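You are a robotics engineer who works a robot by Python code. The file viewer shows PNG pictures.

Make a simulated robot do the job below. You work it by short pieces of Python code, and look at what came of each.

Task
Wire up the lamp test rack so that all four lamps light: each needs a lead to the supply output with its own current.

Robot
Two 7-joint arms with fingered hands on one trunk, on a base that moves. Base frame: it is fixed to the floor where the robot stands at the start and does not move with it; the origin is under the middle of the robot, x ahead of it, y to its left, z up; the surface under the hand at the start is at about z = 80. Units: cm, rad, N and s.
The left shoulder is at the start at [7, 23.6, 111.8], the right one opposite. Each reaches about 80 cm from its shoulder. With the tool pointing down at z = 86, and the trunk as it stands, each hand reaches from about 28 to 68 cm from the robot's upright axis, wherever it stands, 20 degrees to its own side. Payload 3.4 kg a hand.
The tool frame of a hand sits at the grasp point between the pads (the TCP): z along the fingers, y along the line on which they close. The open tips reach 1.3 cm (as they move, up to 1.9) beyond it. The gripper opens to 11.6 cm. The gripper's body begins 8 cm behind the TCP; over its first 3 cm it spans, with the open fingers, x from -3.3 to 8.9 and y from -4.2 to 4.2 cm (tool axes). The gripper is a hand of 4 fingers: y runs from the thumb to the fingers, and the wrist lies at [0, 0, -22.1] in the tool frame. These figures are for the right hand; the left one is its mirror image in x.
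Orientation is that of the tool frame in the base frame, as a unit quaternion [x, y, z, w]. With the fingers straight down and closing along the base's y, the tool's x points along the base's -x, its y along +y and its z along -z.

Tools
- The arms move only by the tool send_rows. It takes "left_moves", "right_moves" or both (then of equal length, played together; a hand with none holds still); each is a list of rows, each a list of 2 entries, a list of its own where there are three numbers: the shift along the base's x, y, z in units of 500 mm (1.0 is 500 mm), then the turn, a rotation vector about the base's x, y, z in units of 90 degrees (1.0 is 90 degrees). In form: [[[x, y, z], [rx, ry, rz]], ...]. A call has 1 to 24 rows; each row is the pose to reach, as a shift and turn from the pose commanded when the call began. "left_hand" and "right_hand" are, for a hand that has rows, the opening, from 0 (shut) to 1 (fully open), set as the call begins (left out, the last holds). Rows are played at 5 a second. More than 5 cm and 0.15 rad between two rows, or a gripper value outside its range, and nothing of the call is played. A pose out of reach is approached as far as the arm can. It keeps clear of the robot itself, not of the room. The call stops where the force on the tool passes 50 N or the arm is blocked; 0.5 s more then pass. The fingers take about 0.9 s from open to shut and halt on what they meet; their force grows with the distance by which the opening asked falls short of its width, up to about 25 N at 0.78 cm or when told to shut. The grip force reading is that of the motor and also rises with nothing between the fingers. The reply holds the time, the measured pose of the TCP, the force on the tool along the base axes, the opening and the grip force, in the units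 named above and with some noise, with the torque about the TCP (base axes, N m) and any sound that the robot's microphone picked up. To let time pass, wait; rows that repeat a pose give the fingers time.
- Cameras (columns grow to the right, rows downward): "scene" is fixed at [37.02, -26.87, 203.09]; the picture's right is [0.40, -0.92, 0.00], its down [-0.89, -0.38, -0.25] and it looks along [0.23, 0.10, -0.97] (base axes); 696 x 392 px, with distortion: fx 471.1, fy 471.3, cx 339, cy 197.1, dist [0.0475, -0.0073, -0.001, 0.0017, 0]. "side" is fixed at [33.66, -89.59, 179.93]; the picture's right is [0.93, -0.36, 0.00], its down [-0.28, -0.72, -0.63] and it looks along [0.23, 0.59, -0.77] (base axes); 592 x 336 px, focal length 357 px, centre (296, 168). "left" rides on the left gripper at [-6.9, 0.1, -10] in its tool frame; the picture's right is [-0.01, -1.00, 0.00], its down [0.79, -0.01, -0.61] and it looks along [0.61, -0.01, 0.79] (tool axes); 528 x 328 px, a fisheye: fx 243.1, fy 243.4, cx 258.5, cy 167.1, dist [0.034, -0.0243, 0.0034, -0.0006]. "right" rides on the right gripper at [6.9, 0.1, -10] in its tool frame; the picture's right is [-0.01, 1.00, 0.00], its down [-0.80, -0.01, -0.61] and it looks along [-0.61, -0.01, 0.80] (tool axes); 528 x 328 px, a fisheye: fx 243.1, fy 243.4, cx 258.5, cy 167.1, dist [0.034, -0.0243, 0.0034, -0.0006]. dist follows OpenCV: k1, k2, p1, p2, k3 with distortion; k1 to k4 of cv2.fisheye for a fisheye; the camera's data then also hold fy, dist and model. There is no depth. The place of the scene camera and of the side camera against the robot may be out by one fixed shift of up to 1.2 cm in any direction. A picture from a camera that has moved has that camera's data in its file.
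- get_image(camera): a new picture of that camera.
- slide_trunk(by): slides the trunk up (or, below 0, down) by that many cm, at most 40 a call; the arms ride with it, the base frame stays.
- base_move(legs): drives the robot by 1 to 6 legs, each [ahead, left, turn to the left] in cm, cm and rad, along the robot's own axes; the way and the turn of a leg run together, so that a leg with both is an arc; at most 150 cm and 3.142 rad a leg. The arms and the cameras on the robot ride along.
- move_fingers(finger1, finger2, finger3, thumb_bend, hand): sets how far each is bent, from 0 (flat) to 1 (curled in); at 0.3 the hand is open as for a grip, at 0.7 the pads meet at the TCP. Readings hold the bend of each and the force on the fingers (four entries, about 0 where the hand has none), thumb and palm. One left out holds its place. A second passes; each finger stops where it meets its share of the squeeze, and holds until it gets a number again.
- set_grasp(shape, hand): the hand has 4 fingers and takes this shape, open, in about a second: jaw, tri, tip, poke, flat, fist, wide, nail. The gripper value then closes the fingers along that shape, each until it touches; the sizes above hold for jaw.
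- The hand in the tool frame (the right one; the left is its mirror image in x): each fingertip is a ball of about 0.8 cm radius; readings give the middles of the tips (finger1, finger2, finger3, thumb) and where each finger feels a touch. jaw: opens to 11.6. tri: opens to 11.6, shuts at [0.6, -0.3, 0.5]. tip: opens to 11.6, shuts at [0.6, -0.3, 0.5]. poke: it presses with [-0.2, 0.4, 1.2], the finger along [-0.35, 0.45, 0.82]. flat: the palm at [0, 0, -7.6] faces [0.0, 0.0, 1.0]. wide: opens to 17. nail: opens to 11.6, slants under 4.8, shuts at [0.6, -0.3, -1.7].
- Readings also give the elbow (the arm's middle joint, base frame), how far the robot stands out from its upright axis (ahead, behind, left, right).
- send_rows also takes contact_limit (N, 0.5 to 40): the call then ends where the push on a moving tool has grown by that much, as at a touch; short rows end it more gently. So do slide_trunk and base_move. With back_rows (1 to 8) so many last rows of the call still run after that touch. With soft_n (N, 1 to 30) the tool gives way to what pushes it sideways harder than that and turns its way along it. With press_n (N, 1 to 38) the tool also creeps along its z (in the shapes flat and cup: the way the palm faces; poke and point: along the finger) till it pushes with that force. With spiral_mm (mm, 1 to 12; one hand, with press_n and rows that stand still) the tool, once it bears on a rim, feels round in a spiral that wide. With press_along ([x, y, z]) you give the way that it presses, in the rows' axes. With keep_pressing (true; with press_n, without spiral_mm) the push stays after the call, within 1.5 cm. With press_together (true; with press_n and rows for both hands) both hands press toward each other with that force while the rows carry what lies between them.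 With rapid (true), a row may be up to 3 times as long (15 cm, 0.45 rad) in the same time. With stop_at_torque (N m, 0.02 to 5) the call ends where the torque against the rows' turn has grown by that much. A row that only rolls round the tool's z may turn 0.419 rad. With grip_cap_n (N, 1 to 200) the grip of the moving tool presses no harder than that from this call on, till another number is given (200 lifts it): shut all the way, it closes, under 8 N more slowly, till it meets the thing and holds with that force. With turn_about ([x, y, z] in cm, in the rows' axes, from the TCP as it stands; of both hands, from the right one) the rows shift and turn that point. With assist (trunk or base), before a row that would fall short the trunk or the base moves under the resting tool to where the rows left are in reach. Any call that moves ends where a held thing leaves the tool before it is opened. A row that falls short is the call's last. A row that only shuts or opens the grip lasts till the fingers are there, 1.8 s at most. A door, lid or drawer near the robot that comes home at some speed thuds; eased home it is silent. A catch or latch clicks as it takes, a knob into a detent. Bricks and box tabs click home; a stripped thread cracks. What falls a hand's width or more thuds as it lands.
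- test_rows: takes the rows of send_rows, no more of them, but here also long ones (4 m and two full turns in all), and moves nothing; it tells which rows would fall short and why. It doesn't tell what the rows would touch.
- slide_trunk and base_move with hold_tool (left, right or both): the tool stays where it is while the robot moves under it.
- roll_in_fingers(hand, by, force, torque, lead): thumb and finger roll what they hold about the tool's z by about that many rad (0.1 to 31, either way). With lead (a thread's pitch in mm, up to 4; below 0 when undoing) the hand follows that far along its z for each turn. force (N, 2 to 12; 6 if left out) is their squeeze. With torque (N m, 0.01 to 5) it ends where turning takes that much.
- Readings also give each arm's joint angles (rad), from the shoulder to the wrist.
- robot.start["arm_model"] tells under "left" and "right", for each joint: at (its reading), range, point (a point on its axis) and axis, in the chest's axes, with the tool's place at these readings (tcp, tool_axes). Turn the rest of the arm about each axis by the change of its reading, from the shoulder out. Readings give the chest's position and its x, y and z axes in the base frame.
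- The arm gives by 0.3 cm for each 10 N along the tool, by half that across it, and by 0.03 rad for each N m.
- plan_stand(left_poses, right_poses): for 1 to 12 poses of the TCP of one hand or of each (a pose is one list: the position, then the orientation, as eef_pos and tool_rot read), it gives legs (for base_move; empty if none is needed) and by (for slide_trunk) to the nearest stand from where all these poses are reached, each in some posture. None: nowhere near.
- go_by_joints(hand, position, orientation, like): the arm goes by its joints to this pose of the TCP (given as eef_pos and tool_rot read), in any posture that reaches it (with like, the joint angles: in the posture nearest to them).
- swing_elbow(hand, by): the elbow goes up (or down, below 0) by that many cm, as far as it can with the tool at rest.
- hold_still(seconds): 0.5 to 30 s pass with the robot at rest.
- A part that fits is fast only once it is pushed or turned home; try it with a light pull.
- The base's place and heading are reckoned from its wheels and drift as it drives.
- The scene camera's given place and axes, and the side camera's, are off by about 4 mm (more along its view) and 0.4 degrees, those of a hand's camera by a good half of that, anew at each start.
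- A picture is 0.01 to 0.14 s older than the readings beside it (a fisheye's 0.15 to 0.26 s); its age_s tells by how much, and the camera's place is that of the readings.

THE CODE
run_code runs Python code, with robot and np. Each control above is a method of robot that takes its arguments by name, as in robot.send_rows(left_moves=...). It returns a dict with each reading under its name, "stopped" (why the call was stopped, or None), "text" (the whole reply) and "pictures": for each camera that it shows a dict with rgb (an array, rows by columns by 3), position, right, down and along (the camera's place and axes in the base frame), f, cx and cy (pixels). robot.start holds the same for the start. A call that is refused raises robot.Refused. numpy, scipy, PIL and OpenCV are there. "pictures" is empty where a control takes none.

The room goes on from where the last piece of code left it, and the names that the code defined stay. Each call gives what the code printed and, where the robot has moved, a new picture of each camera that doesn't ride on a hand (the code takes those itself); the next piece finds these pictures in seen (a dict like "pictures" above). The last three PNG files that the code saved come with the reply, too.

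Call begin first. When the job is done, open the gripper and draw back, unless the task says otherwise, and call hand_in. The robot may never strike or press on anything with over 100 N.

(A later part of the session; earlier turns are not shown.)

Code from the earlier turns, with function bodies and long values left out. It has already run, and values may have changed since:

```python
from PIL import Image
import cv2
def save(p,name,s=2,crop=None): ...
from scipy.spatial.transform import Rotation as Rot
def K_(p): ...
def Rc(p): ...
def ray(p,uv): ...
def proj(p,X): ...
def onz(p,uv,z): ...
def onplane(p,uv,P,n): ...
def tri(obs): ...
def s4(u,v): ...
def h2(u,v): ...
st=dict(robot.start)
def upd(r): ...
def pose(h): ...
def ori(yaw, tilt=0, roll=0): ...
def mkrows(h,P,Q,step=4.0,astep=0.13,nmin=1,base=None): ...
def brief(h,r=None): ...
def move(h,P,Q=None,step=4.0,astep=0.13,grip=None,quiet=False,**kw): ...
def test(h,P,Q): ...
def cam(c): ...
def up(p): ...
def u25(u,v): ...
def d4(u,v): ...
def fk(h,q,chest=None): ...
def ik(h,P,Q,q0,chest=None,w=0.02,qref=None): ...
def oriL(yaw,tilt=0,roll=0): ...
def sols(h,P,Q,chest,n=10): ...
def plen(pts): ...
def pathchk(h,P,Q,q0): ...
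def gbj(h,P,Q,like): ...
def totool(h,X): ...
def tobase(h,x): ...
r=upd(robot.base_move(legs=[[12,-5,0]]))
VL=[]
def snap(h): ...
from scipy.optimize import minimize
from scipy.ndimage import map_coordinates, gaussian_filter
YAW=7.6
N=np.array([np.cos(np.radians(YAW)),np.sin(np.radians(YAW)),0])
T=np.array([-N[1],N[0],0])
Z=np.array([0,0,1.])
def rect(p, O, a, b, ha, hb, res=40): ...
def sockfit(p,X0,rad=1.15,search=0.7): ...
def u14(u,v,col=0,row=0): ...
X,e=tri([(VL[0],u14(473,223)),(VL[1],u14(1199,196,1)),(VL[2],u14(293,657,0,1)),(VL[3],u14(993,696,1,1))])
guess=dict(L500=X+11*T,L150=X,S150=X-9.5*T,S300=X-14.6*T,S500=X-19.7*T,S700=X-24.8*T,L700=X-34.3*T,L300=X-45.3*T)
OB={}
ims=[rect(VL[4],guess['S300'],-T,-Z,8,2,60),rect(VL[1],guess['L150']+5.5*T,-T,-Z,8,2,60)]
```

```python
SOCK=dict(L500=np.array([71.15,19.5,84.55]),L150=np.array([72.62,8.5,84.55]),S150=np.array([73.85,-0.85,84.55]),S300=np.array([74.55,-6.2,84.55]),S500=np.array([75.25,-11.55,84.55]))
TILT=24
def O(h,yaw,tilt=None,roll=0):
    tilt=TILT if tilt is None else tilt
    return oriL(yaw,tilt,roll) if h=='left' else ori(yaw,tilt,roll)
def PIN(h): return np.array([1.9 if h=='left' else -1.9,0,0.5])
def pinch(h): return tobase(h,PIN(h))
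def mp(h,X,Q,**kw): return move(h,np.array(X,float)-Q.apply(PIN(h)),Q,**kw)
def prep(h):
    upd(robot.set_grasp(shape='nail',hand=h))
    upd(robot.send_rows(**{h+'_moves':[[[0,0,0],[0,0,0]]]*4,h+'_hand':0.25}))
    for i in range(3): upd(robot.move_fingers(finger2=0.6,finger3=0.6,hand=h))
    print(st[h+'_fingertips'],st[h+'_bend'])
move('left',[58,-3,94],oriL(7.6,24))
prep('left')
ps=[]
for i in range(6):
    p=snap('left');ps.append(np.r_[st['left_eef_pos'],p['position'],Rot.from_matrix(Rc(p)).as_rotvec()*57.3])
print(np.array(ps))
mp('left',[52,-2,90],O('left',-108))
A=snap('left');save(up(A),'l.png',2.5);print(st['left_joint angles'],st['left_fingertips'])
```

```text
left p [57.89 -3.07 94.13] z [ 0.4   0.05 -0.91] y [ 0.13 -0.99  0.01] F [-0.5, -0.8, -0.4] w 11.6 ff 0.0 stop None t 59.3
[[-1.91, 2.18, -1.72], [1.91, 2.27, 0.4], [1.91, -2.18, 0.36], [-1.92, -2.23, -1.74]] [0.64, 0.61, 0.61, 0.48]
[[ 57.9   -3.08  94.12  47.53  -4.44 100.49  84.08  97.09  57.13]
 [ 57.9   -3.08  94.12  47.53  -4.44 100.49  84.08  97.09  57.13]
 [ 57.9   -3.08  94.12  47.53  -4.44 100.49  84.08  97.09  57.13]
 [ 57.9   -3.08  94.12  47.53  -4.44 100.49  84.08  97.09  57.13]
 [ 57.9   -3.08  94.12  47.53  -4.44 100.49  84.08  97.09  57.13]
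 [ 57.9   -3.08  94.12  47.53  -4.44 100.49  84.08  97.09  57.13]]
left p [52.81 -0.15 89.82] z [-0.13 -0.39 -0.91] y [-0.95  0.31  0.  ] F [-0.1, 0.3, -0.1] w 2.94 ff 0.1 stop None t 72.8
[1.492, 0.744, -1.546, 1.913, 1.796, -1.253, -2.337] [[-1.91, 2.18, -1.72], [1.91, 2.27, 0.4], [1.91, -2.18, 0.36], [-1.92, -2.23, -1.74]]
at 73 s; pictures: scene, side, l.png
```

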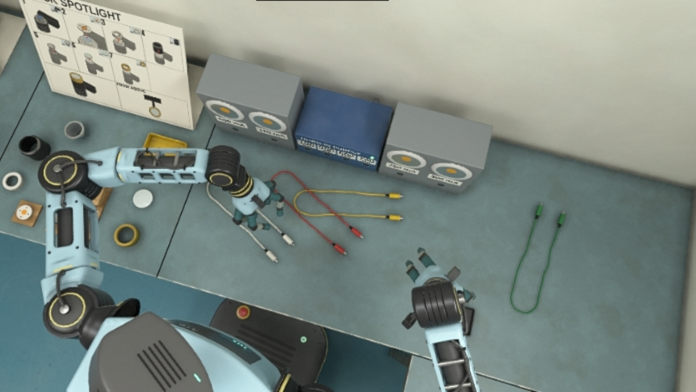

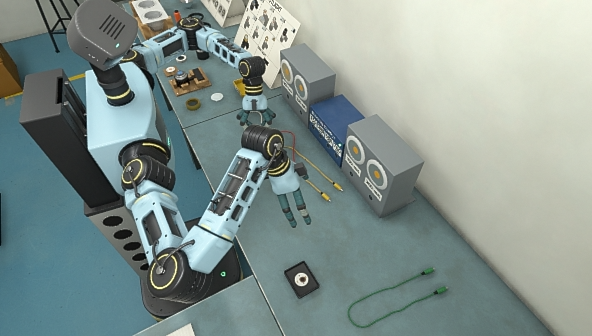

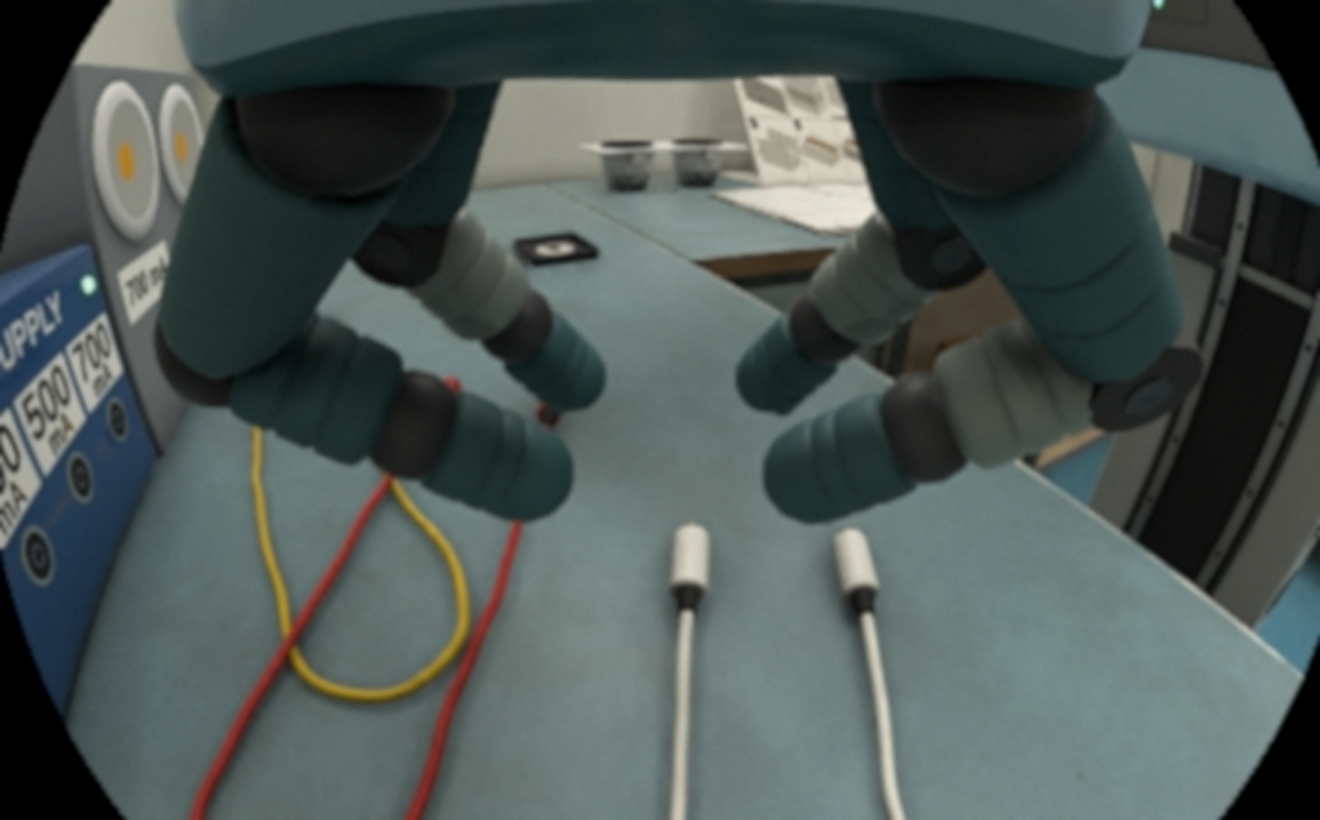

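```python
def dirv(yaw): return np.array([np.cos(np.radians(yaw)),np.sin(np.radians(yaw)),0])
X0=onz(A,u25(690,557),80.5);print(X0)
mp('left',X0+8*dirv(-110)+[0,0,5],O('left',-110))
B=snap('left')
mp('left',X0+[0,0,3.5],O('left',-110))
C=snap('left')
def topview(p,X,yaw,ha=4,hb=5,res=50):
    d=dirv(yaw);r=np.array([d[1],-d[0],0])
    im=rect(p,X,r,-d,ha,hb,res)
    for k in range(-int(hb),int(hb)+1):
        y=int((hb+k)*res);cv2.line(im,(0,y),(15,y),(255,255,0),1)
    for k in range(-int(ha),int(ha)+1):
        x=int((ha+k)*res);cv2.line(im,(x,0),(x,15),(255,255,0),1)
    cv2.drawMarker(im,(int(ha*res),int(hb*res)),(0,0,255),cv2.MARKER_CROSS,12,1)
    return im
Image.fromarray(np.hstack([topview(p,X0,-110,3,5,70) for p in(A,B,C)])).save('t.png')
save(np.hstack([up(B),up(C)]),'l.png',1.5)
```

```text
[50.08 -5.92 80.5 ]
left p [ 47.87 -11.71  85.23] z [-0.14 -0.38 -0.91] y [-0.94  0.34 -0.  ] F [-0.7, -0.3, 0.3] w 2.94 ff 0.1 stop None t 75.6
left p [50.62 -4.09 83.62] z [-0.14 -0.39 -0.91] y [-0.94  0.34  0.  ] F [-0.7, -0.5, 0.6] w 2.94 ff 0.1 stop None t 77.2
at 78 s; pictures: scene, side, t.png, l.png
```

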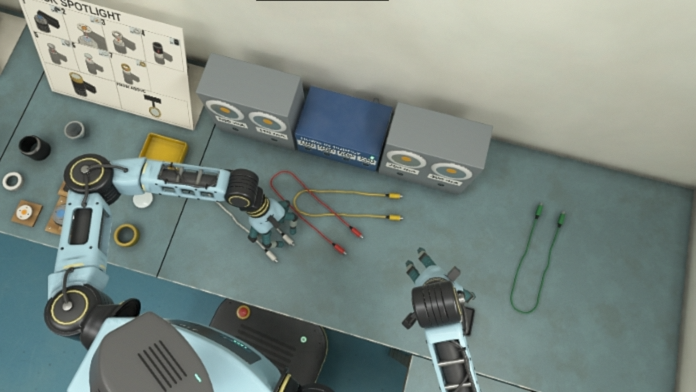

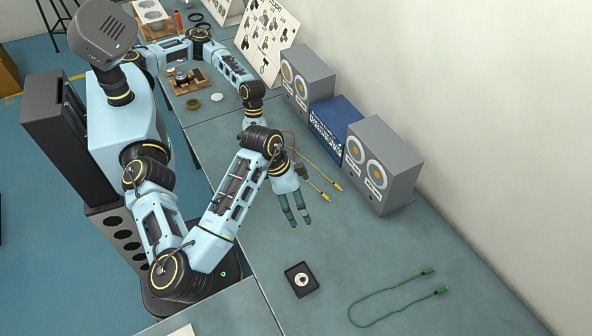

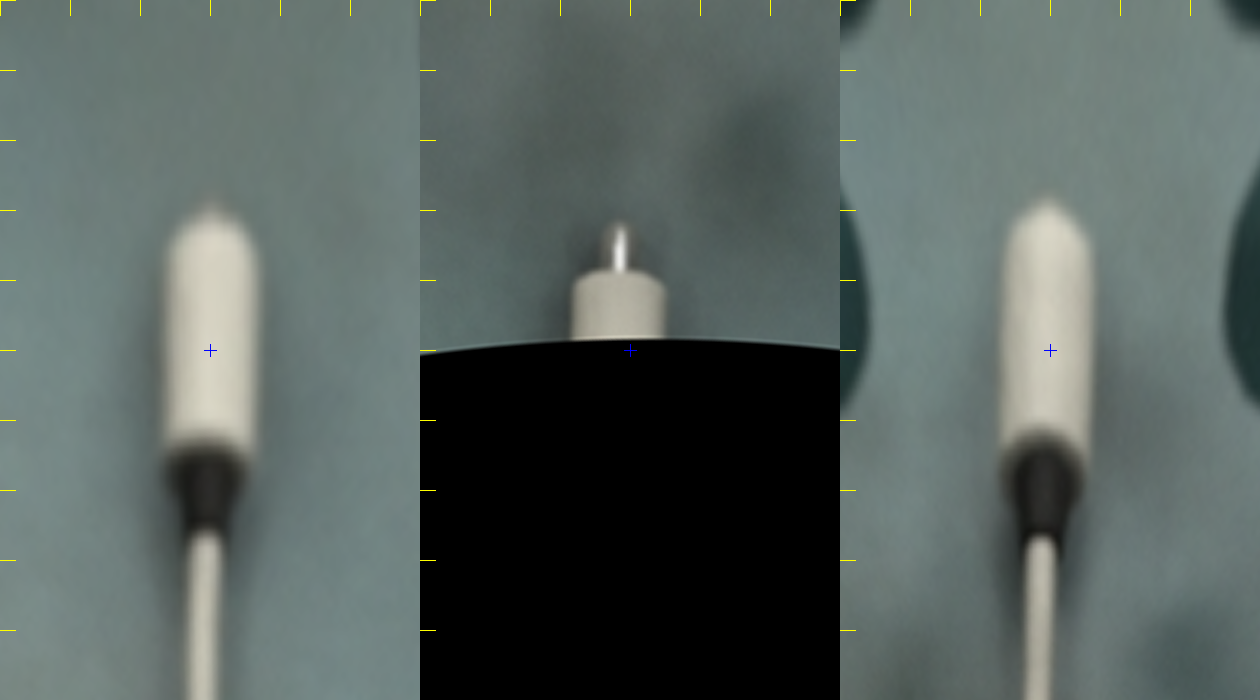

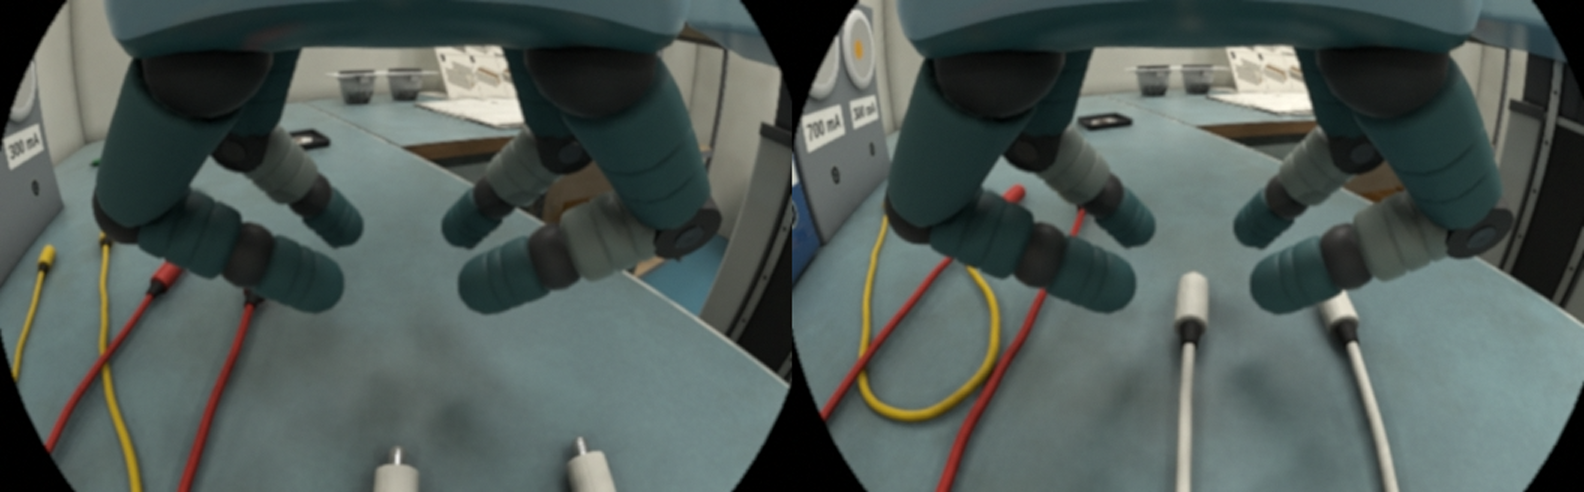

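```python
def rel(h,d,rv=(0,0,0),n=None,quiet=False,extra=0,**kw):
    d=np.array(d,float);rv=np.array(rv,float)
    if n is None: n=max(1,int(np.ceil(np.linalg.norm(d)/2.5)),int(np.ceil(np.linalg.norm(rv)/0.1)))
    rows=[[list(d*i/n/50),list(rv*i/n/(np.pi/2))] for i in range(1,n+1)]
    rows+= [rows[-1]]*extra
    r=upd(robot.send_rows(**{h+'_moves':rows},**kw))
    if not quiet: print(h,'pinch',pinch(h),'F',st[h+'_ft_force'],'ff',st[h+'_finger forces'],'stop',r['stopped'])
    return r
yw=-111.2;Xp=X0-0.6*dirv(yw)
mp('left',[Xp[0],Xp[1],81.8],O('left',yw));print(pinch('left'))
r=rel('left',[0,0,-1.8],n=12,contact_limit=2.0);print(r['text'][-900:])
C=snap('left');save(up(C),'l.png',2.5);print(pinch('left'),st['left_mean force'],st['left_finger forces'])
```

```text
left p [51.17 -3.66 81.54] z [-0.15 -0.38 -0.91] y [-0.93  0.36  0.  ] F [-0.2, 0.3, -0.1] w 2.94 ff 0.1 stop None t 78.5
[50.46 -5.47 81.85]
left pinch [50.56 -5.22 80.97] F [-0.3, 0.3, 2.4] ff [0.0, 0.9, 1.7, 0.1, 0.0, 0.0] stop stopped in row 8 (left hand): the force on the tool changed by as much as was asked; the commanded pose now lies on the row's line, as far along as the tool got
]
right_ft_force: [-0.2, 0.4, -0.7]
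right_torque: [-0.01, 0.03, 0.0]
right_grip_width: 11.58
right_finger_force: 0.1
right_shape: jaw
right_bend: [0.3, 0.3, 0.3, 0.29]
right_finger forces: [0.1, 0.0, 0.0, 0.0, 0.0, 0.0]
right_fingertips: [[1.88, 6.63, 0.54], [-1.85, 6.57, 0.43], [-1.93, -6.66, 0.39], [1.86, -6.54, 0.53]]
right_joint angles: [2.068, 1.543, -1.573, 2.199, 1.576, -1.772, -0.597]
right_elbow: [21.77, -55.51, 113.6]
left joints allow a turn about the tool's z of: [0.524, -5.411]
trunk travel left (down, up): [-62.6, 31.4]
robot x, y, heading: [12.06, -4.55, -0.0]
stands out: [47.9, 26.3, 43.3, 57.4]
chest position: [12.1, -4.99, 111.87]
chest axes: [[1.0, 0.0013, -0.002], [-0.0013, 1.0, 0.0009], [0.002, -0.0009, 1.0]]
stopped in row 8 (left hand): the force on the tool changed by as much as was asked; the commanded pose now lies on the row's line, as far along as the tool got
[50.53 -5.22 81.  ] [0.63, -0.04, 2.69] [0.1, 1.6, 1.4, 0.0, 0.0, 0.0]
at 81 s; pictures: scene, side, l.png
```

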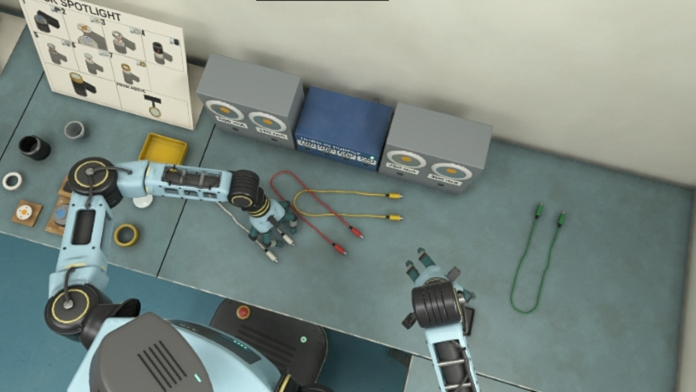

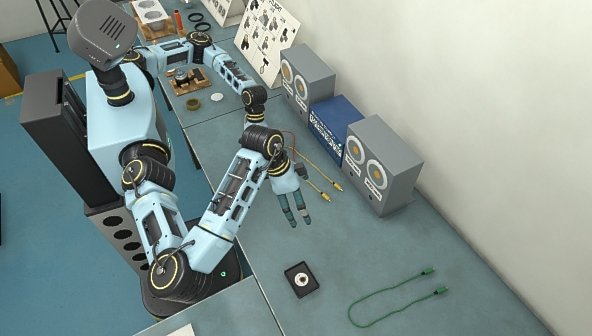

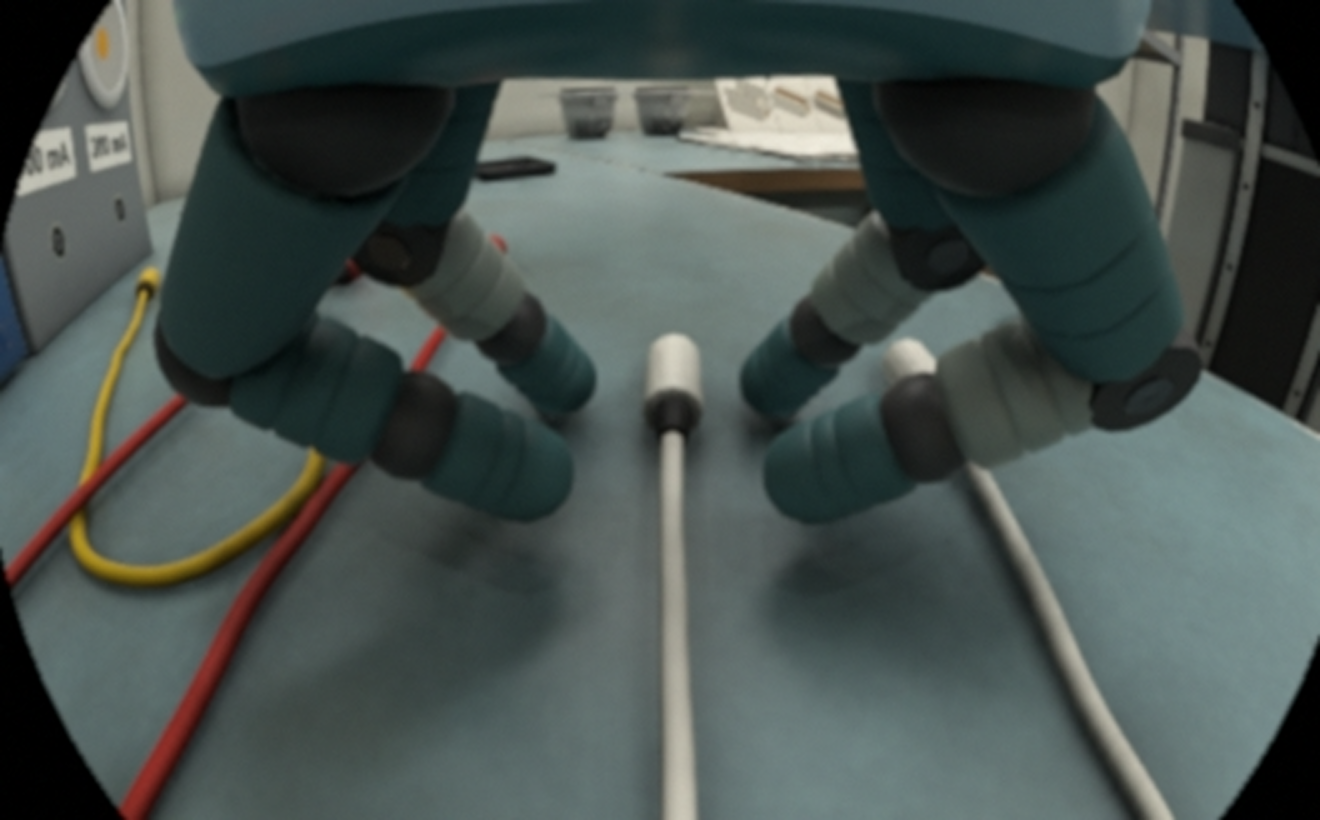

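```python
print(proj(C,pinch('left')), proj(C,tobase('left',st['left_fingertips'][1])),proj(C,tobase('left',st['left_fingertips'][2])))
def zoomhand(p,s=8,w=45,hh=45,cy=None):
    h=p['hand'];P,Q=p['tcp'];c=proj(p,P+Q.apply(PIN(h)))
    x,y=int(c[0]),int(c[1]);im=p['rgb'][y-hh:y+hh,x-w:x+w]
    return cv2.resize(im[::-1,::-1].copy(),None,fx=s,fy=s,interpolation=cv2.INTER_CUBIC)
r=upd(robot.move_fingers(finger2=0.76,finger3=0.76,hand='left'))
print(st['left_fingertips'],st['left_finger forces'],st['left_ft_force'],st['left_bend'],r['stopped'])
C2=snap('left');print(st['left_fingertips'],st['left_finger forces'],st['left_mean force'],st['left_finger_force'])
Image.fromarray(np.hstack([zoomhand(C),zoomhand(C2)])).save('t.png')
print(st['text'])
```

```text
[262.02 177.46] [220.74 177.91] [304.71 178.21]
[[-1.91, 2.18, -1.72], [1.93, 1.28, 0.48], [1.9, -1.72, 0.53], [-1.92, -2.23, -1.74]] [0.0, 0.0, 3.3, 0.1, 0.1, 0.1] [0.9, -0.6, 3.6] [0.64, 0.67, 0.63, 0.48] None
[[-1.91, 2.18, -1.72], [1.93, 1.28, 0.48], [1.9, -1.72, 0.53], [-1.92, -2.23, -1.74]] [0.0, 0.0, 3.2, 0.0, 0.1, 0.1] [1.22, -0.34, 3.54] 1.6
time_s: 82.5
left_eef_pos: [51.27, -3.45, 80.69]
left_tool_rot: [-0.551, 0.808, -0.117, -0.171]
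left_ft_force: [1.0, 0.0, 3.6]
left_mean force: [1.22, -0.34, 3.54]
left_torque: [-0.1, -0.05, 0.04]
left_grip_width: 2.94
left_finger_force: 1.6
left_shape: fingers
left_bend: [0.64, 0.67, 0.64, 0.48]
left_finger forces: [0.0, 0.0, 3.2, 0.0, 0.1, 0.1]
left_fingertips: [[-1.91, 2.18, -1.72], [1.93, 1.28, 0.48], [1.9, -1.72, 0.53], [-1.92, -2.23, -1.74]]
left_touch: [-, -, [1.46, -1.86, 1.52], -]
left_joint angles: [1.333, 0.625, -1.637, 1.843, 1.623, -1.114, -2.363]
left_elbow: [42.05, 32.35, 105.98]
right_eef_pos: [52.07, -42.11, 104.94]
right_tool_rot: [0.169, 0.97, -0.03, 0.172]
right_ft_force: [-0.1, 1.1, 0.0]
right_mean force: [0.3, 0.57, -0.22]
right_torque: [-0.05, -0.01, 0.04]
right_grip_width: 11.58
right_finger_force: 0.0
right_shape: jaw
right_bend: [0.3, 0.3, 0.3, 0.29]
right_finger forces: [0.1, 0.0, 0.0, 0.1, 0.0, 0.0]
right_fingertips: [[1.88, 6.63, 0.54], [-1.85, 6.57, 0.43], [-1.93, -6.66, 0.39], [1.86, -6.54, 0.53]]
right_joint angles: [2.068, 1.543, -1.573, 2.199, 1.576, -1.772, -0.597]
right_elbow: [21.77, -55.51, 113.6]
trunk travel left (down, up): [-62.6, 31.4]
robot x, y, heading: [12.06, -4.55, -0.0]
stands out: [47.9, 26.3, 43.3, 57.4]
chest position: [12.11, -5.0, 111.87]
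chest axes: [[1.0, 0.0013, -0.0021], [-0.0013, 1.0, 0.001], [0.0021, -0.001, 1.0]]
at 83 s; pictures: scene, side, t.png
```

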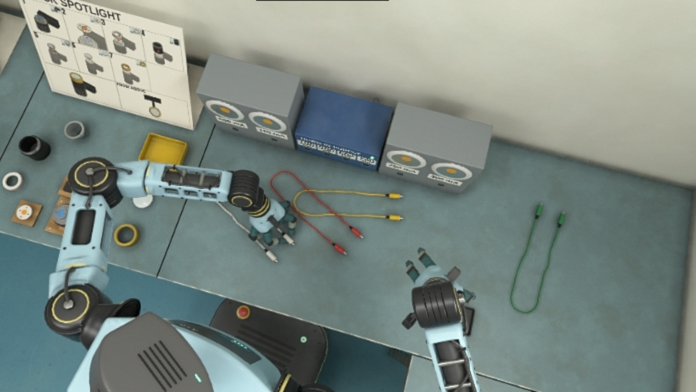

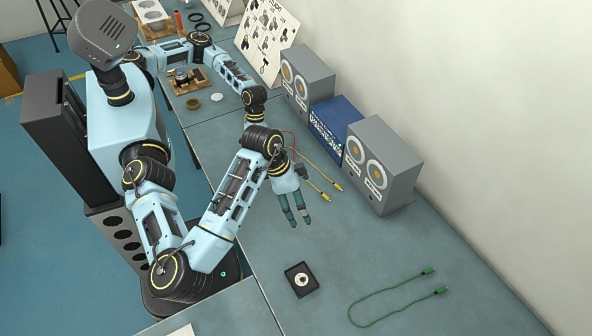

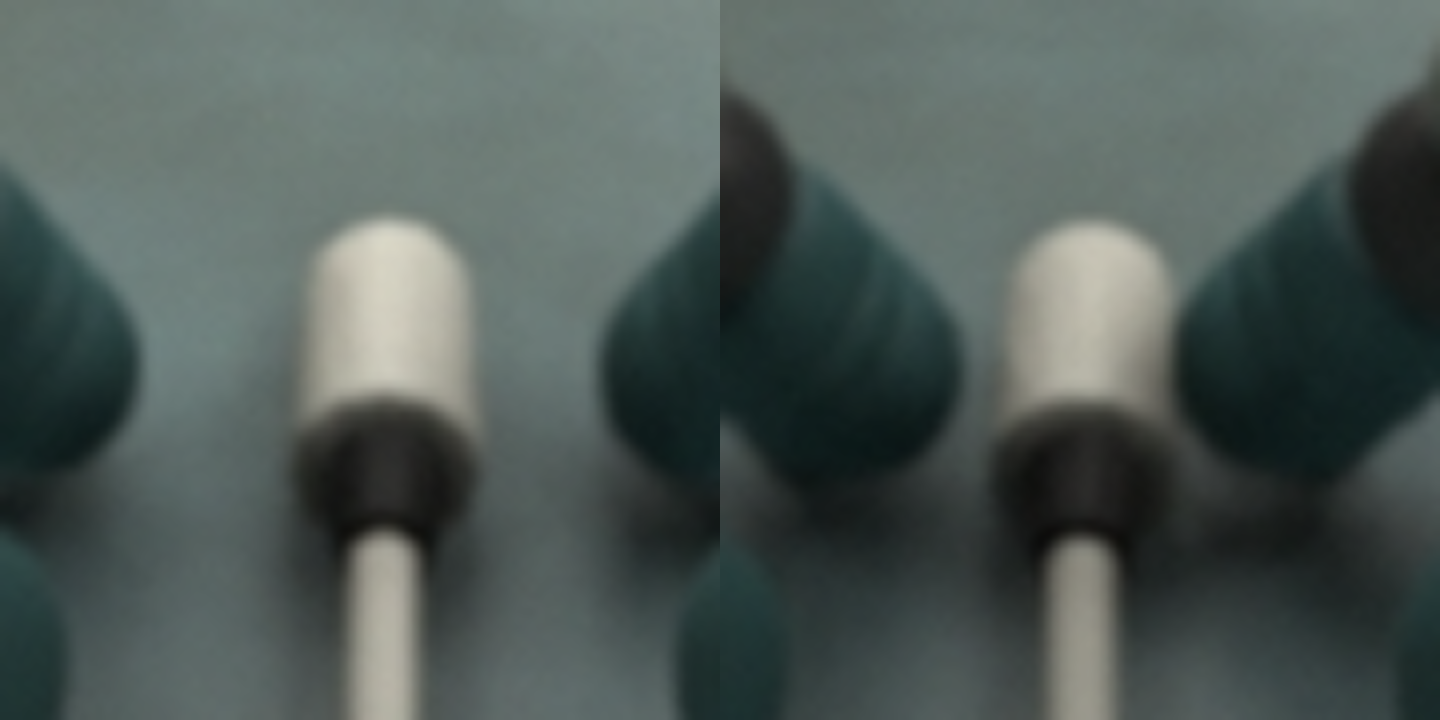

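```python
rel('left',[0,0,0.1])
for i in range(3):
    r=upd(robot.move_fingers(finger2=0.76,finger3=0.76,hand='left'))
    print(st['left_fingertips'],st['left_finger forces'],st['left_ft_force'],st['left_bend'],st.get('left_touch'),r['stopped'])
C3=snap('left');print(st['left_fingertips'],st['left_finger forces'],st['left_mean force'],st['left_finger_force'])
Image.fromarray(np.hstack([zoomhand(C2),zoomhand(C3)])).save('t.png')
```

```text
left pinch [50.34 -5.24 81.09] F [-0.8, -0.3, -0.9] ff [0.1, 0.0, 0.0, 0.1, 0.1, 0.0] stop None
[[-1.91, 2.18, -1.72], [1.9, 0.67, 0.21], [1.9, -0.72, 0.17], [-1.92, -2.23, -1.74]] [0.1, 9.0, 8.4, 0.0, 0.0, 0.0] [-1.3, 0.1, 5.2] [0.64, 0.72, 0.71, 0.48] [None, [1.6, 0.47, 0.92], [1.66, -0.59, 0.88], None] None
[[-1.91, 2.18, -1.72], [1.86, 0.57, 0.13], [1.9, -0.72, 0.17], [-1.92, -2.23, -1.74]] [0.0, 8.6, 8.6, 0.1, 0.0, 0.1] [-0.9, -0.8, 3.7] [0.64, 0.72, 0.71, 0.48] [None, [1.58, 0.49, 0.94], [1.65, -0.69, 0.87], None] None
[[-1.91, 2.18, -1.72], [1.87, 0.63, 0.22], [1.9, -0.72, 0.17], [-1.92, -2.23, -1.74]] [0.1, 8.8, 8.9, 0.0, 0.0, 0.0] [0.4, -0.8, 4.4] [0.64, 0.72, 0.71, 0.48] [None, [1.6, 0.55, 0.9], [1.73, -0.57, 0.9], None] None
[[-1.91, 2.18, -1.72], [1.87, 0.63, 0.22], [1.9, -0.72, 0.17], [-1.92, -2.23, -1.74]] [0.0, 8.7, 8.9, 0.1, 0.0, 0.0] [-0.17, -0.72, 4.28] 8.6
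at 87 s; pictures: scene, side, t.png
```

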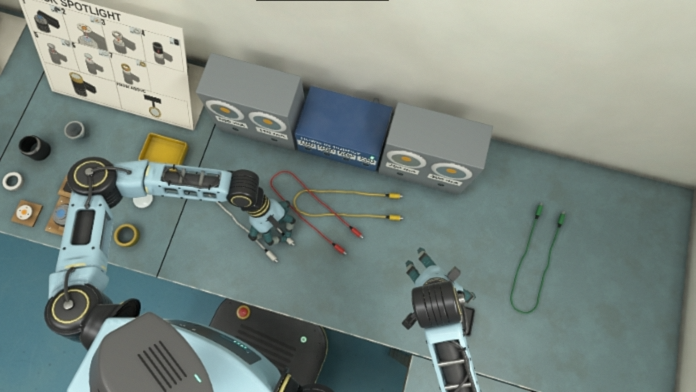

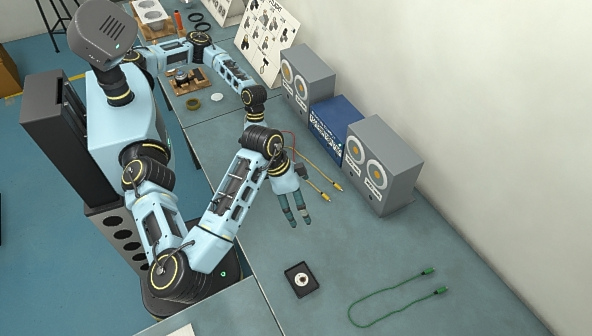

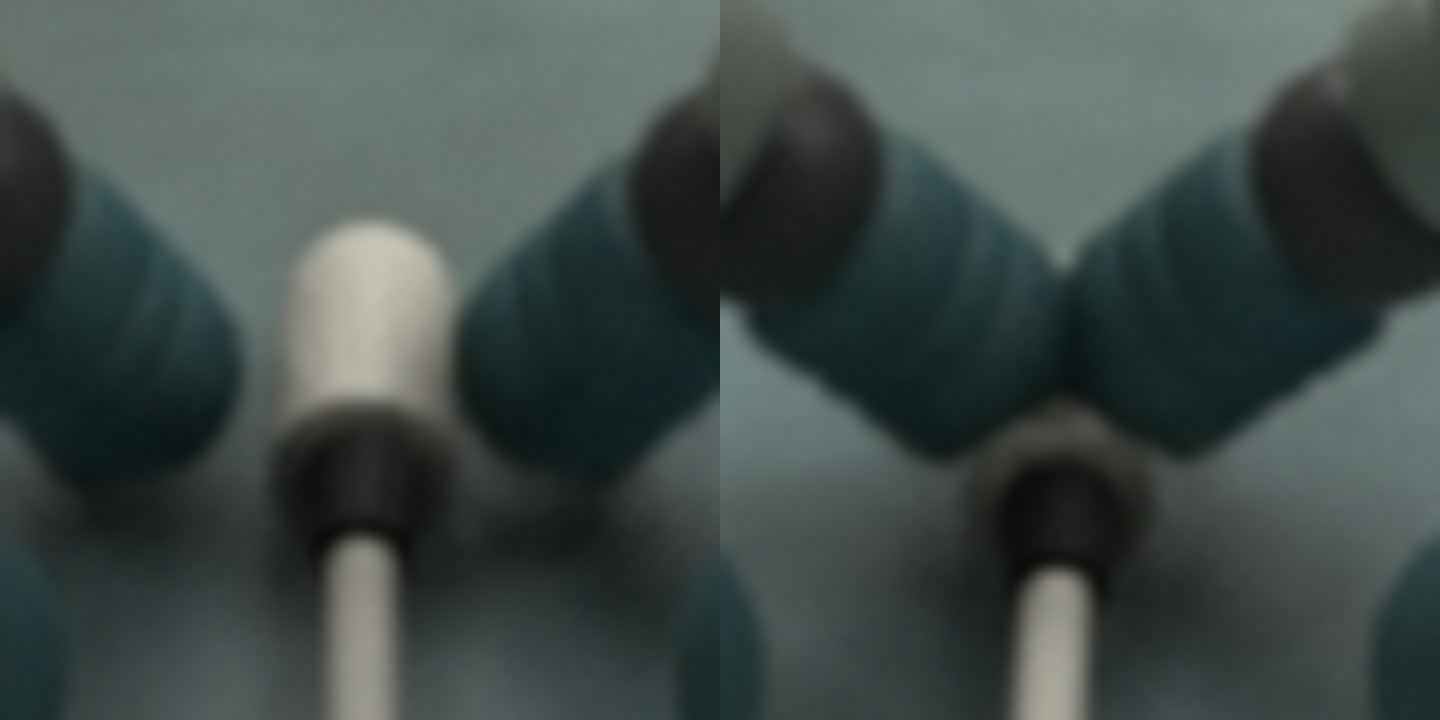

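```python
import time
rel('left',[0,0,0.15])
upd(robot.move_fingers(finger2=0.6,finger3=0.6,hand='left'))
rel('left',[0,0,6])
def mf(h,n=1,pr=True,**kw):
    for i in range(n):
        r=upd(robot.move_fingers(hand=h,**kw))
        if pr: print(kw,np.array(st[h+'_fingertips'])[:,1:].tolist(),st[h+'_bend'],st[h+'_finger forces'][:5])
    return r
ims=[up(snap('left'))]
h='right'
def nailopen(h,g):
    upd(robot.set_grasp(shape='nail',hand=h))
    upd(robot.send_rows(**{h+'_moves':[[[0,0,0],[0,0,0]]]*4,h+'_hand':g}));print(st[h+'_fingertips'],st[h+'_bend'])
nailopen(h,0.25)
mf(h,4,finger1=1.0,thumb_bend=1.0);ims.append(up(cam(h)))
mf(h,3,finger2=0.8,finger3=0.8);ims.append(up(cam(h)))
nailopen(h,0.25)
mf(h,4,finger1=1.0,thumb_bend=0.0);ims.append(up(cam(h)))
save(np.vstack([np.hstack(ims[0:2]),np.hstack(ims[2:4])]),'r.png',1.4)
```

```text
left pinch [50.37 -5.36 81.24] F [0.6, -1.1, 3.2] ff [0.1, 8.3, 8.6, 0.1, 0.0, 0.0] stop None
left pinch [50.41 -5.42 87.45] F [0.7, -0.2, -0.7] ff [0.1, 0.0, 0.0, 0.0, 0.0, 0.1] stop None
[[1.91, 2.16, -1.67], [-1.91, 2.24, -1.7], [-1.87, -2.29, -1.7], [1.82, -2.3, -1.77]] [0.64, 0.64, 0.64, 0.48]
{'finger1': 1.0, 'thumb_bend': 1.0} [[0.48, -2.36], [2.24, -1.7], [-2.29, -1.7], [0.31, -0.61]] [0.78, 0.64, 0.64, 0.92] [0.0, 0.0, 0.0, 0.0, 0.0]
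{'finger1': 1.0, 'thumb_bend': 1.0} [[0.66, -2.45], [2.24, -1.7], [-2.29, -1.7], [0.82, -0.63]] [0.78, 0.64, 0.64, 0.87] [0.0, 0.1, 0.1, 0.0, 0.0]
{'finger1': 1.0, 'thumb_bend': 1.0} [[0.73, -2.41], [2.24, -1.7], [-2.29, -1.7], [0.91, -0.72]] [0.78, 0.64, 0.64, 0.87] [0.0, 0.1, 0.0, 0.1, 0.1]
{'finger1': 1.0, 'thumb_bend': 1.0} [[0.73, -2.41], [2.24, -1.7], [-2.29, -1.7], [0.91, -0.72]] [0.78, 0.64, 0.64, 0.87] [0.1, 0.0, 0.1, 0.0, 0.1]
{'finger2': 0.8, 'finger3': 0.8} [[0.73, -2.41], [0.6, -0.79], [-0.7, -0.71], [0.91, -0.72]] [0.78, 0.74, 0.74, 0.87] [0.0, 0.0, 0.0, 0.1, 0.0]
{'finger2': 0.8, 'finger3': 0.8} [[0.73, -2.41], [0.54, -0.12], [-0.59, -0.06], [0.91, -0.72]] [0.78, 0.73, 0.72, 0.87] [0.0, 0.1, 0.0, 0.0, 0.0]
{'finger2': 0.8, 'finger3': 0.8} [[0.73, -2.41], [0.54, -0.12], [-0.59, -0.06], [0.91, -0.72]] [0.78, 0.73, 0.72, 0.87] [0.1, 0.0, 0.0, 0.0, 0.0]
[[1.9, 2.27, -1.67], [-1.92, 2.34, -1.64], [-1.86, -2.21, -1.67], [1.88, -2.17, -1.75]] [0.64, 0.64, 0.64, 0.48]
{'finger1': 1.0, 'thumb_bend': 0.0} [[-0.35, -2.68], [2.34, -1.64], [-2.21, -1.67], [-5.97, -0.02]] [0.85, 0.64, 0.64, 0.43] [0.0, 0.1, 0.0, 0.0, 0.1]
{'finger1': 1.0, 'thumb_bend': 0.0} [[-1.9, -3.84], [2.34, -1.64], [-2.21, -1.67], [-9.12, -1.0]] [0.98, 0.64, 0.64, 0.01] [0.0, 0.0, 0.0, 0.1, 0.1]
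{'finger1': 1.0, 'thumb_bend': 0.0} [[-2.11, -4.22], [2.34, -1.64], [-2.21, -1.67], [-9.23, -1.11]] [1.0, 0.64, 0.64, 0.0] [0.0, 0.0, 0.0, 0.0, 0.0]
{'finger1': 1.0, 'thumb_bend': 0.0} [[-2.11, -4.22], [2.34, -1.64], [-2.21, -1.67], [-9.23, -1.11]] [1.0, 0.64, 0.64, 0.0] [0.0, 0.0, 0.1, 0.0, 0.0]
at 110 s; pictures: scene, side, r.png
```

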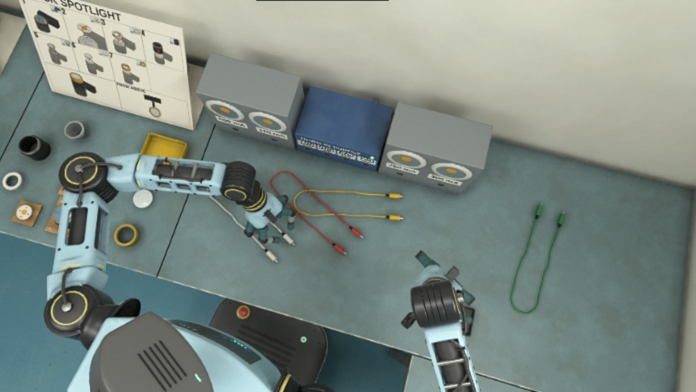

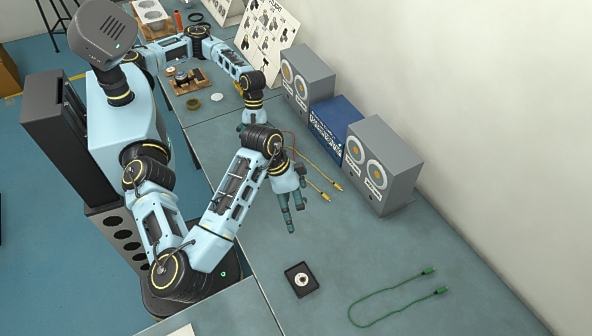

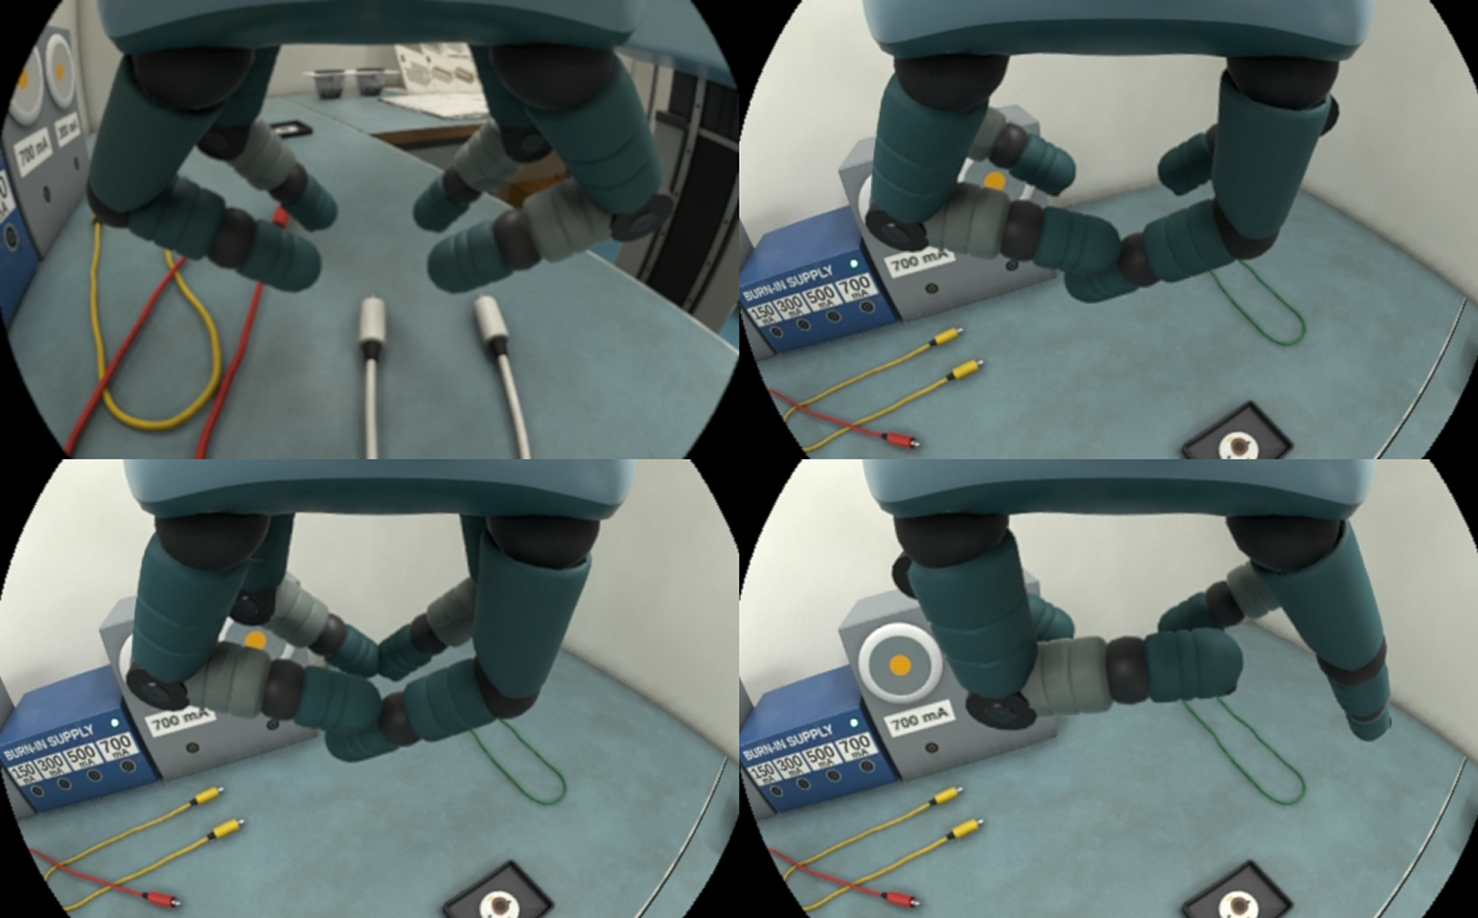

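```python
upd(robot.set_grasp(shape='jaw',hand='right'))
h='left'
mp(h,X0+[0,0,3.5],O(h,yw));C=snap(h)
Image.fromarray(topview(C,X0,yw,3,5,70)).save('t0.png')
mp(h,[Xp[0],Xp[1],81.5],O(h,yw));print(pinch(h))
mf(h,1,finger2=0.635,finger3=0.635)
r=rel(h,[0,0,-1.0],n=10,contact_limit=2.0)
ims=[zoomhand(snap(h),5)]
for b in(0.65,0.665,0.68,0.69):
    mf(h,1,finger2=b,finger3=b);print('   F',st[h+'_ft_force'],st.get(h+'_touch'));ims.append(zoomhand(cam(h)|dict(hand=h,tcp=pose(h)),5))
Image.fromarray(np.vstack([np.hstack(ims[:3]),np.hstack(ims[3:]+[ims[0]*0])])).save('t.png')
```

```text
left p [50.98 -4.01 83.57] z [-0.14 -0.38 -0.91] y [-0.93  0.36 -0.  ] F [0.1, -0.1, -0.4] w 2.94 ff 0.1 stop None t 111.8
left p [50.96 -3.61 81.23] z [-0.14 -0.38 -0.91] y [-0.93  0.36 -0.  ] F [-0.2, -0.3, -0.1] w 2.94 ff 0.0 stop None t 113.6
[50.26 -5.42 81.54]
{'finger2': 0.635, 'finger3': 0.635} [[2.18, -1.72], [1.74, 0.44], [-1.87, 0.36], [-2.23, -1.74]] [0.64, 0.63, 0.63, 0.48] [0.0, 0.0, 0.0, 0.0, 0.0]
left pinch [50.23 -5.38 81.08] F [-1.2, 1.4, 2.0] ff [0.0, 2.0, 0.0, 0.1, 0.0, 0.0] stop stopped in row 8 (left hand): the force on the tool changed by as much as was asked; the commanded pose now lies on the row's line, as far along as the tool got
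{'finger2': 0.65, 'finger3': 0.65} [[2.18, -1.72], [1.45, 0.47], [-1.7, 0.37], [-2.23, -1.74]] [0.64, 0.66, 0.64, 0.48] [0.0, 0.8, 0.2, 0.2, 0.0]
   F [-0.9, -0.4, 1.3] [None, [1.42, 1.48, 1.4], None, None]
{'finger2': 0.665, 'finger3': 0.665} [[2.18, -1.72], [1.45, 0.47], [-1.36, 0.52], [-2.23, -1.74]] [0.64, 0.66, 0.66, 0.48] [0.0, 0.9, 0.4, 0.0, 0.1]
   F [0.8, -0.8, 1.0] [None, [1.41, 1.46, 1.4], [1.54, -1.28, 1.22], None]
{'finger2': 0.68, 'finger3': 0.68} [[2.18, -1.72], [1.14, 0.42], [-1.28, 0.4], [-2.23, -1.74]] [0.64, 0.68, 0.67, 0.48] [0.0, 4.9, 5.0, 0.0, 0.1]
   F [-0.1, -0.8, 2.1] [None, [1.74, 0.62, 0.71], [1.8, -0.62, 0.59], None]
{'finger2': 0.69, 'finger3': 0.69} [[2.18, -1.72], [1.15, 0.67], [-1.07, 0.7], [-2.23, -1.74]] [0.64, 0.67, 0.67, 0.48] [0.1, 8.5, 7.2, 0.0, 0.0]
   F [0.1, 1.4, 6.4] [None, [1.71, 0.83, 1.04], [1.77, -0.57, 0.85], None]
at 123 s; pictures: scene, side, t0.png, t.png
```

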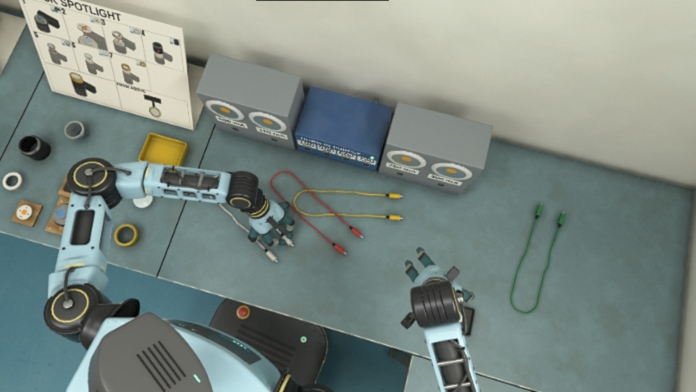

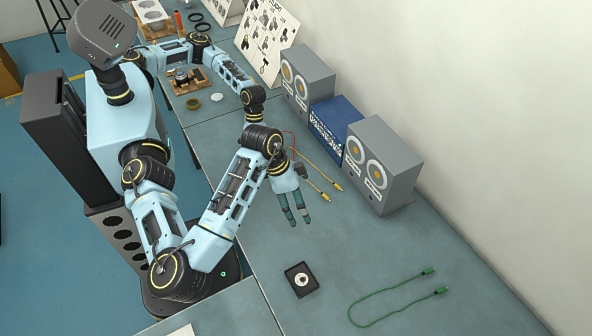

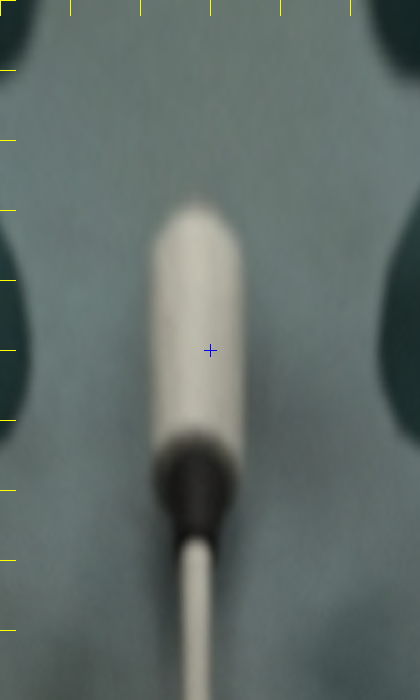

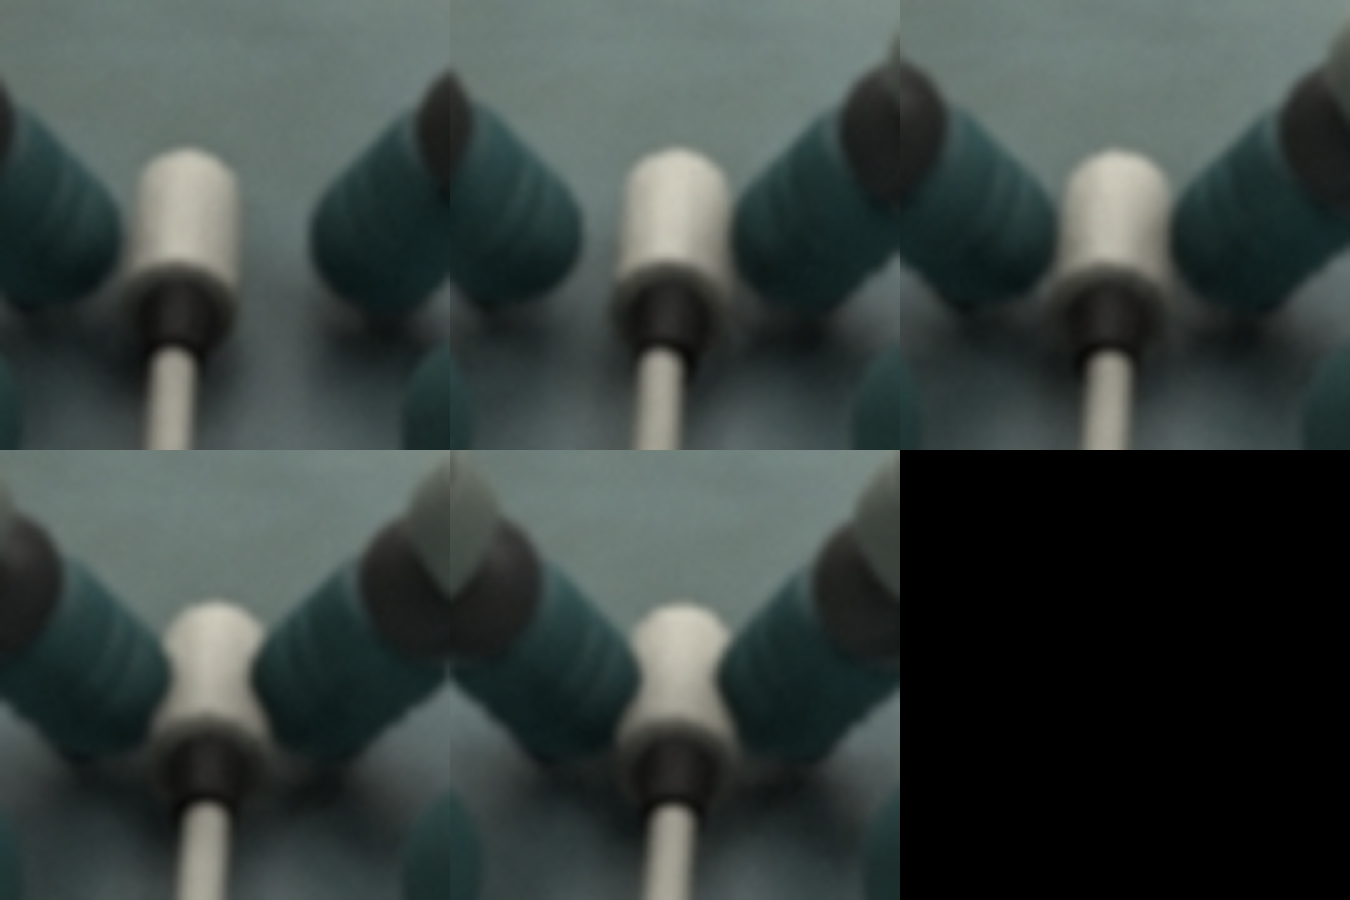

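```python
ims=[zoomhand(snap(h),5)]
def fs(h): print('  tips',np.array(st[h+'_fingertips'])[1:3].tolist(),st[h+'_finger forces'][:4],st.get(h+'_touch'),st[h+'_ft_force'])
for dz in(0.3,0.7,2):
    rel(h,[0,0,dz],n=3);ims.append(zoomhand(snap(h),5));fs(h)
upd(robot.hold_still(seconds=5));ims.append(zoomhand(snap(h),5));fs(h)
Image.fromarray(np.vstack([np.hstack(ims[:3]),np.hstack(ims[3:]+[ims[0]*0])])).save('t.png')
```

```text
left pinch [50.35 -5.33 81.29] F [0.0, -0.3, 0.6] ff [0.1, 4.9, 4.9, 0.0, 0.1, 0.0] stop None
  tips [[1.91, 1.15, 0.67], [1.96, -1.07, 0.7]] [0.0, 4.8, 5.0, 0.0] [None, [1.79, 0.55, 0.83], [1.68, -0.56, 0.89], None] [0.1, 0.2, 0.6]
left pinch [50.18 -5.3  81.92] F [0.4, -0.5, 0.2] ff [0.0, 4.9, 4.9, 0.0, 0.1, 0.0] stop None
  tips [[1.91, 1.15, 0.67], [1.96, -1.07, 0.7]] [0.0, 4.8, 4.8, 0.0] [None, [1.8, 0.55, 0.84], [1.67, -0.59, 0.94], None] [0.7, 0.5, -2.1]
left pinch [50.32 -5.3  83.96] F [-1.0, -0.4, -0.1] ff [0.0, 4.7, 4.6, 0.0, 0.1, 0.0] stop None
  tips [[1.91, 1.2, 0.41], [1.88, -1.2, 0.46]] [0.0, 0.0, 0.0, 0.0] [None, [1.81, 0.65, 0.87], [1.65, -0.57, 0.86], None] [0.4, 0.0, -0.7]
  tips [[1.88, 1.01, 0.55], [1.97, -1.11, 0.43]] [0.1, 0.0, 0.0, 0.0] [None, [1.81, 0.65, 0.87], [1.65, -0.57, 0.86], None] [0.1, -1.1, -0.6]
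at 134 s; pictures: scene, side, t.png
```

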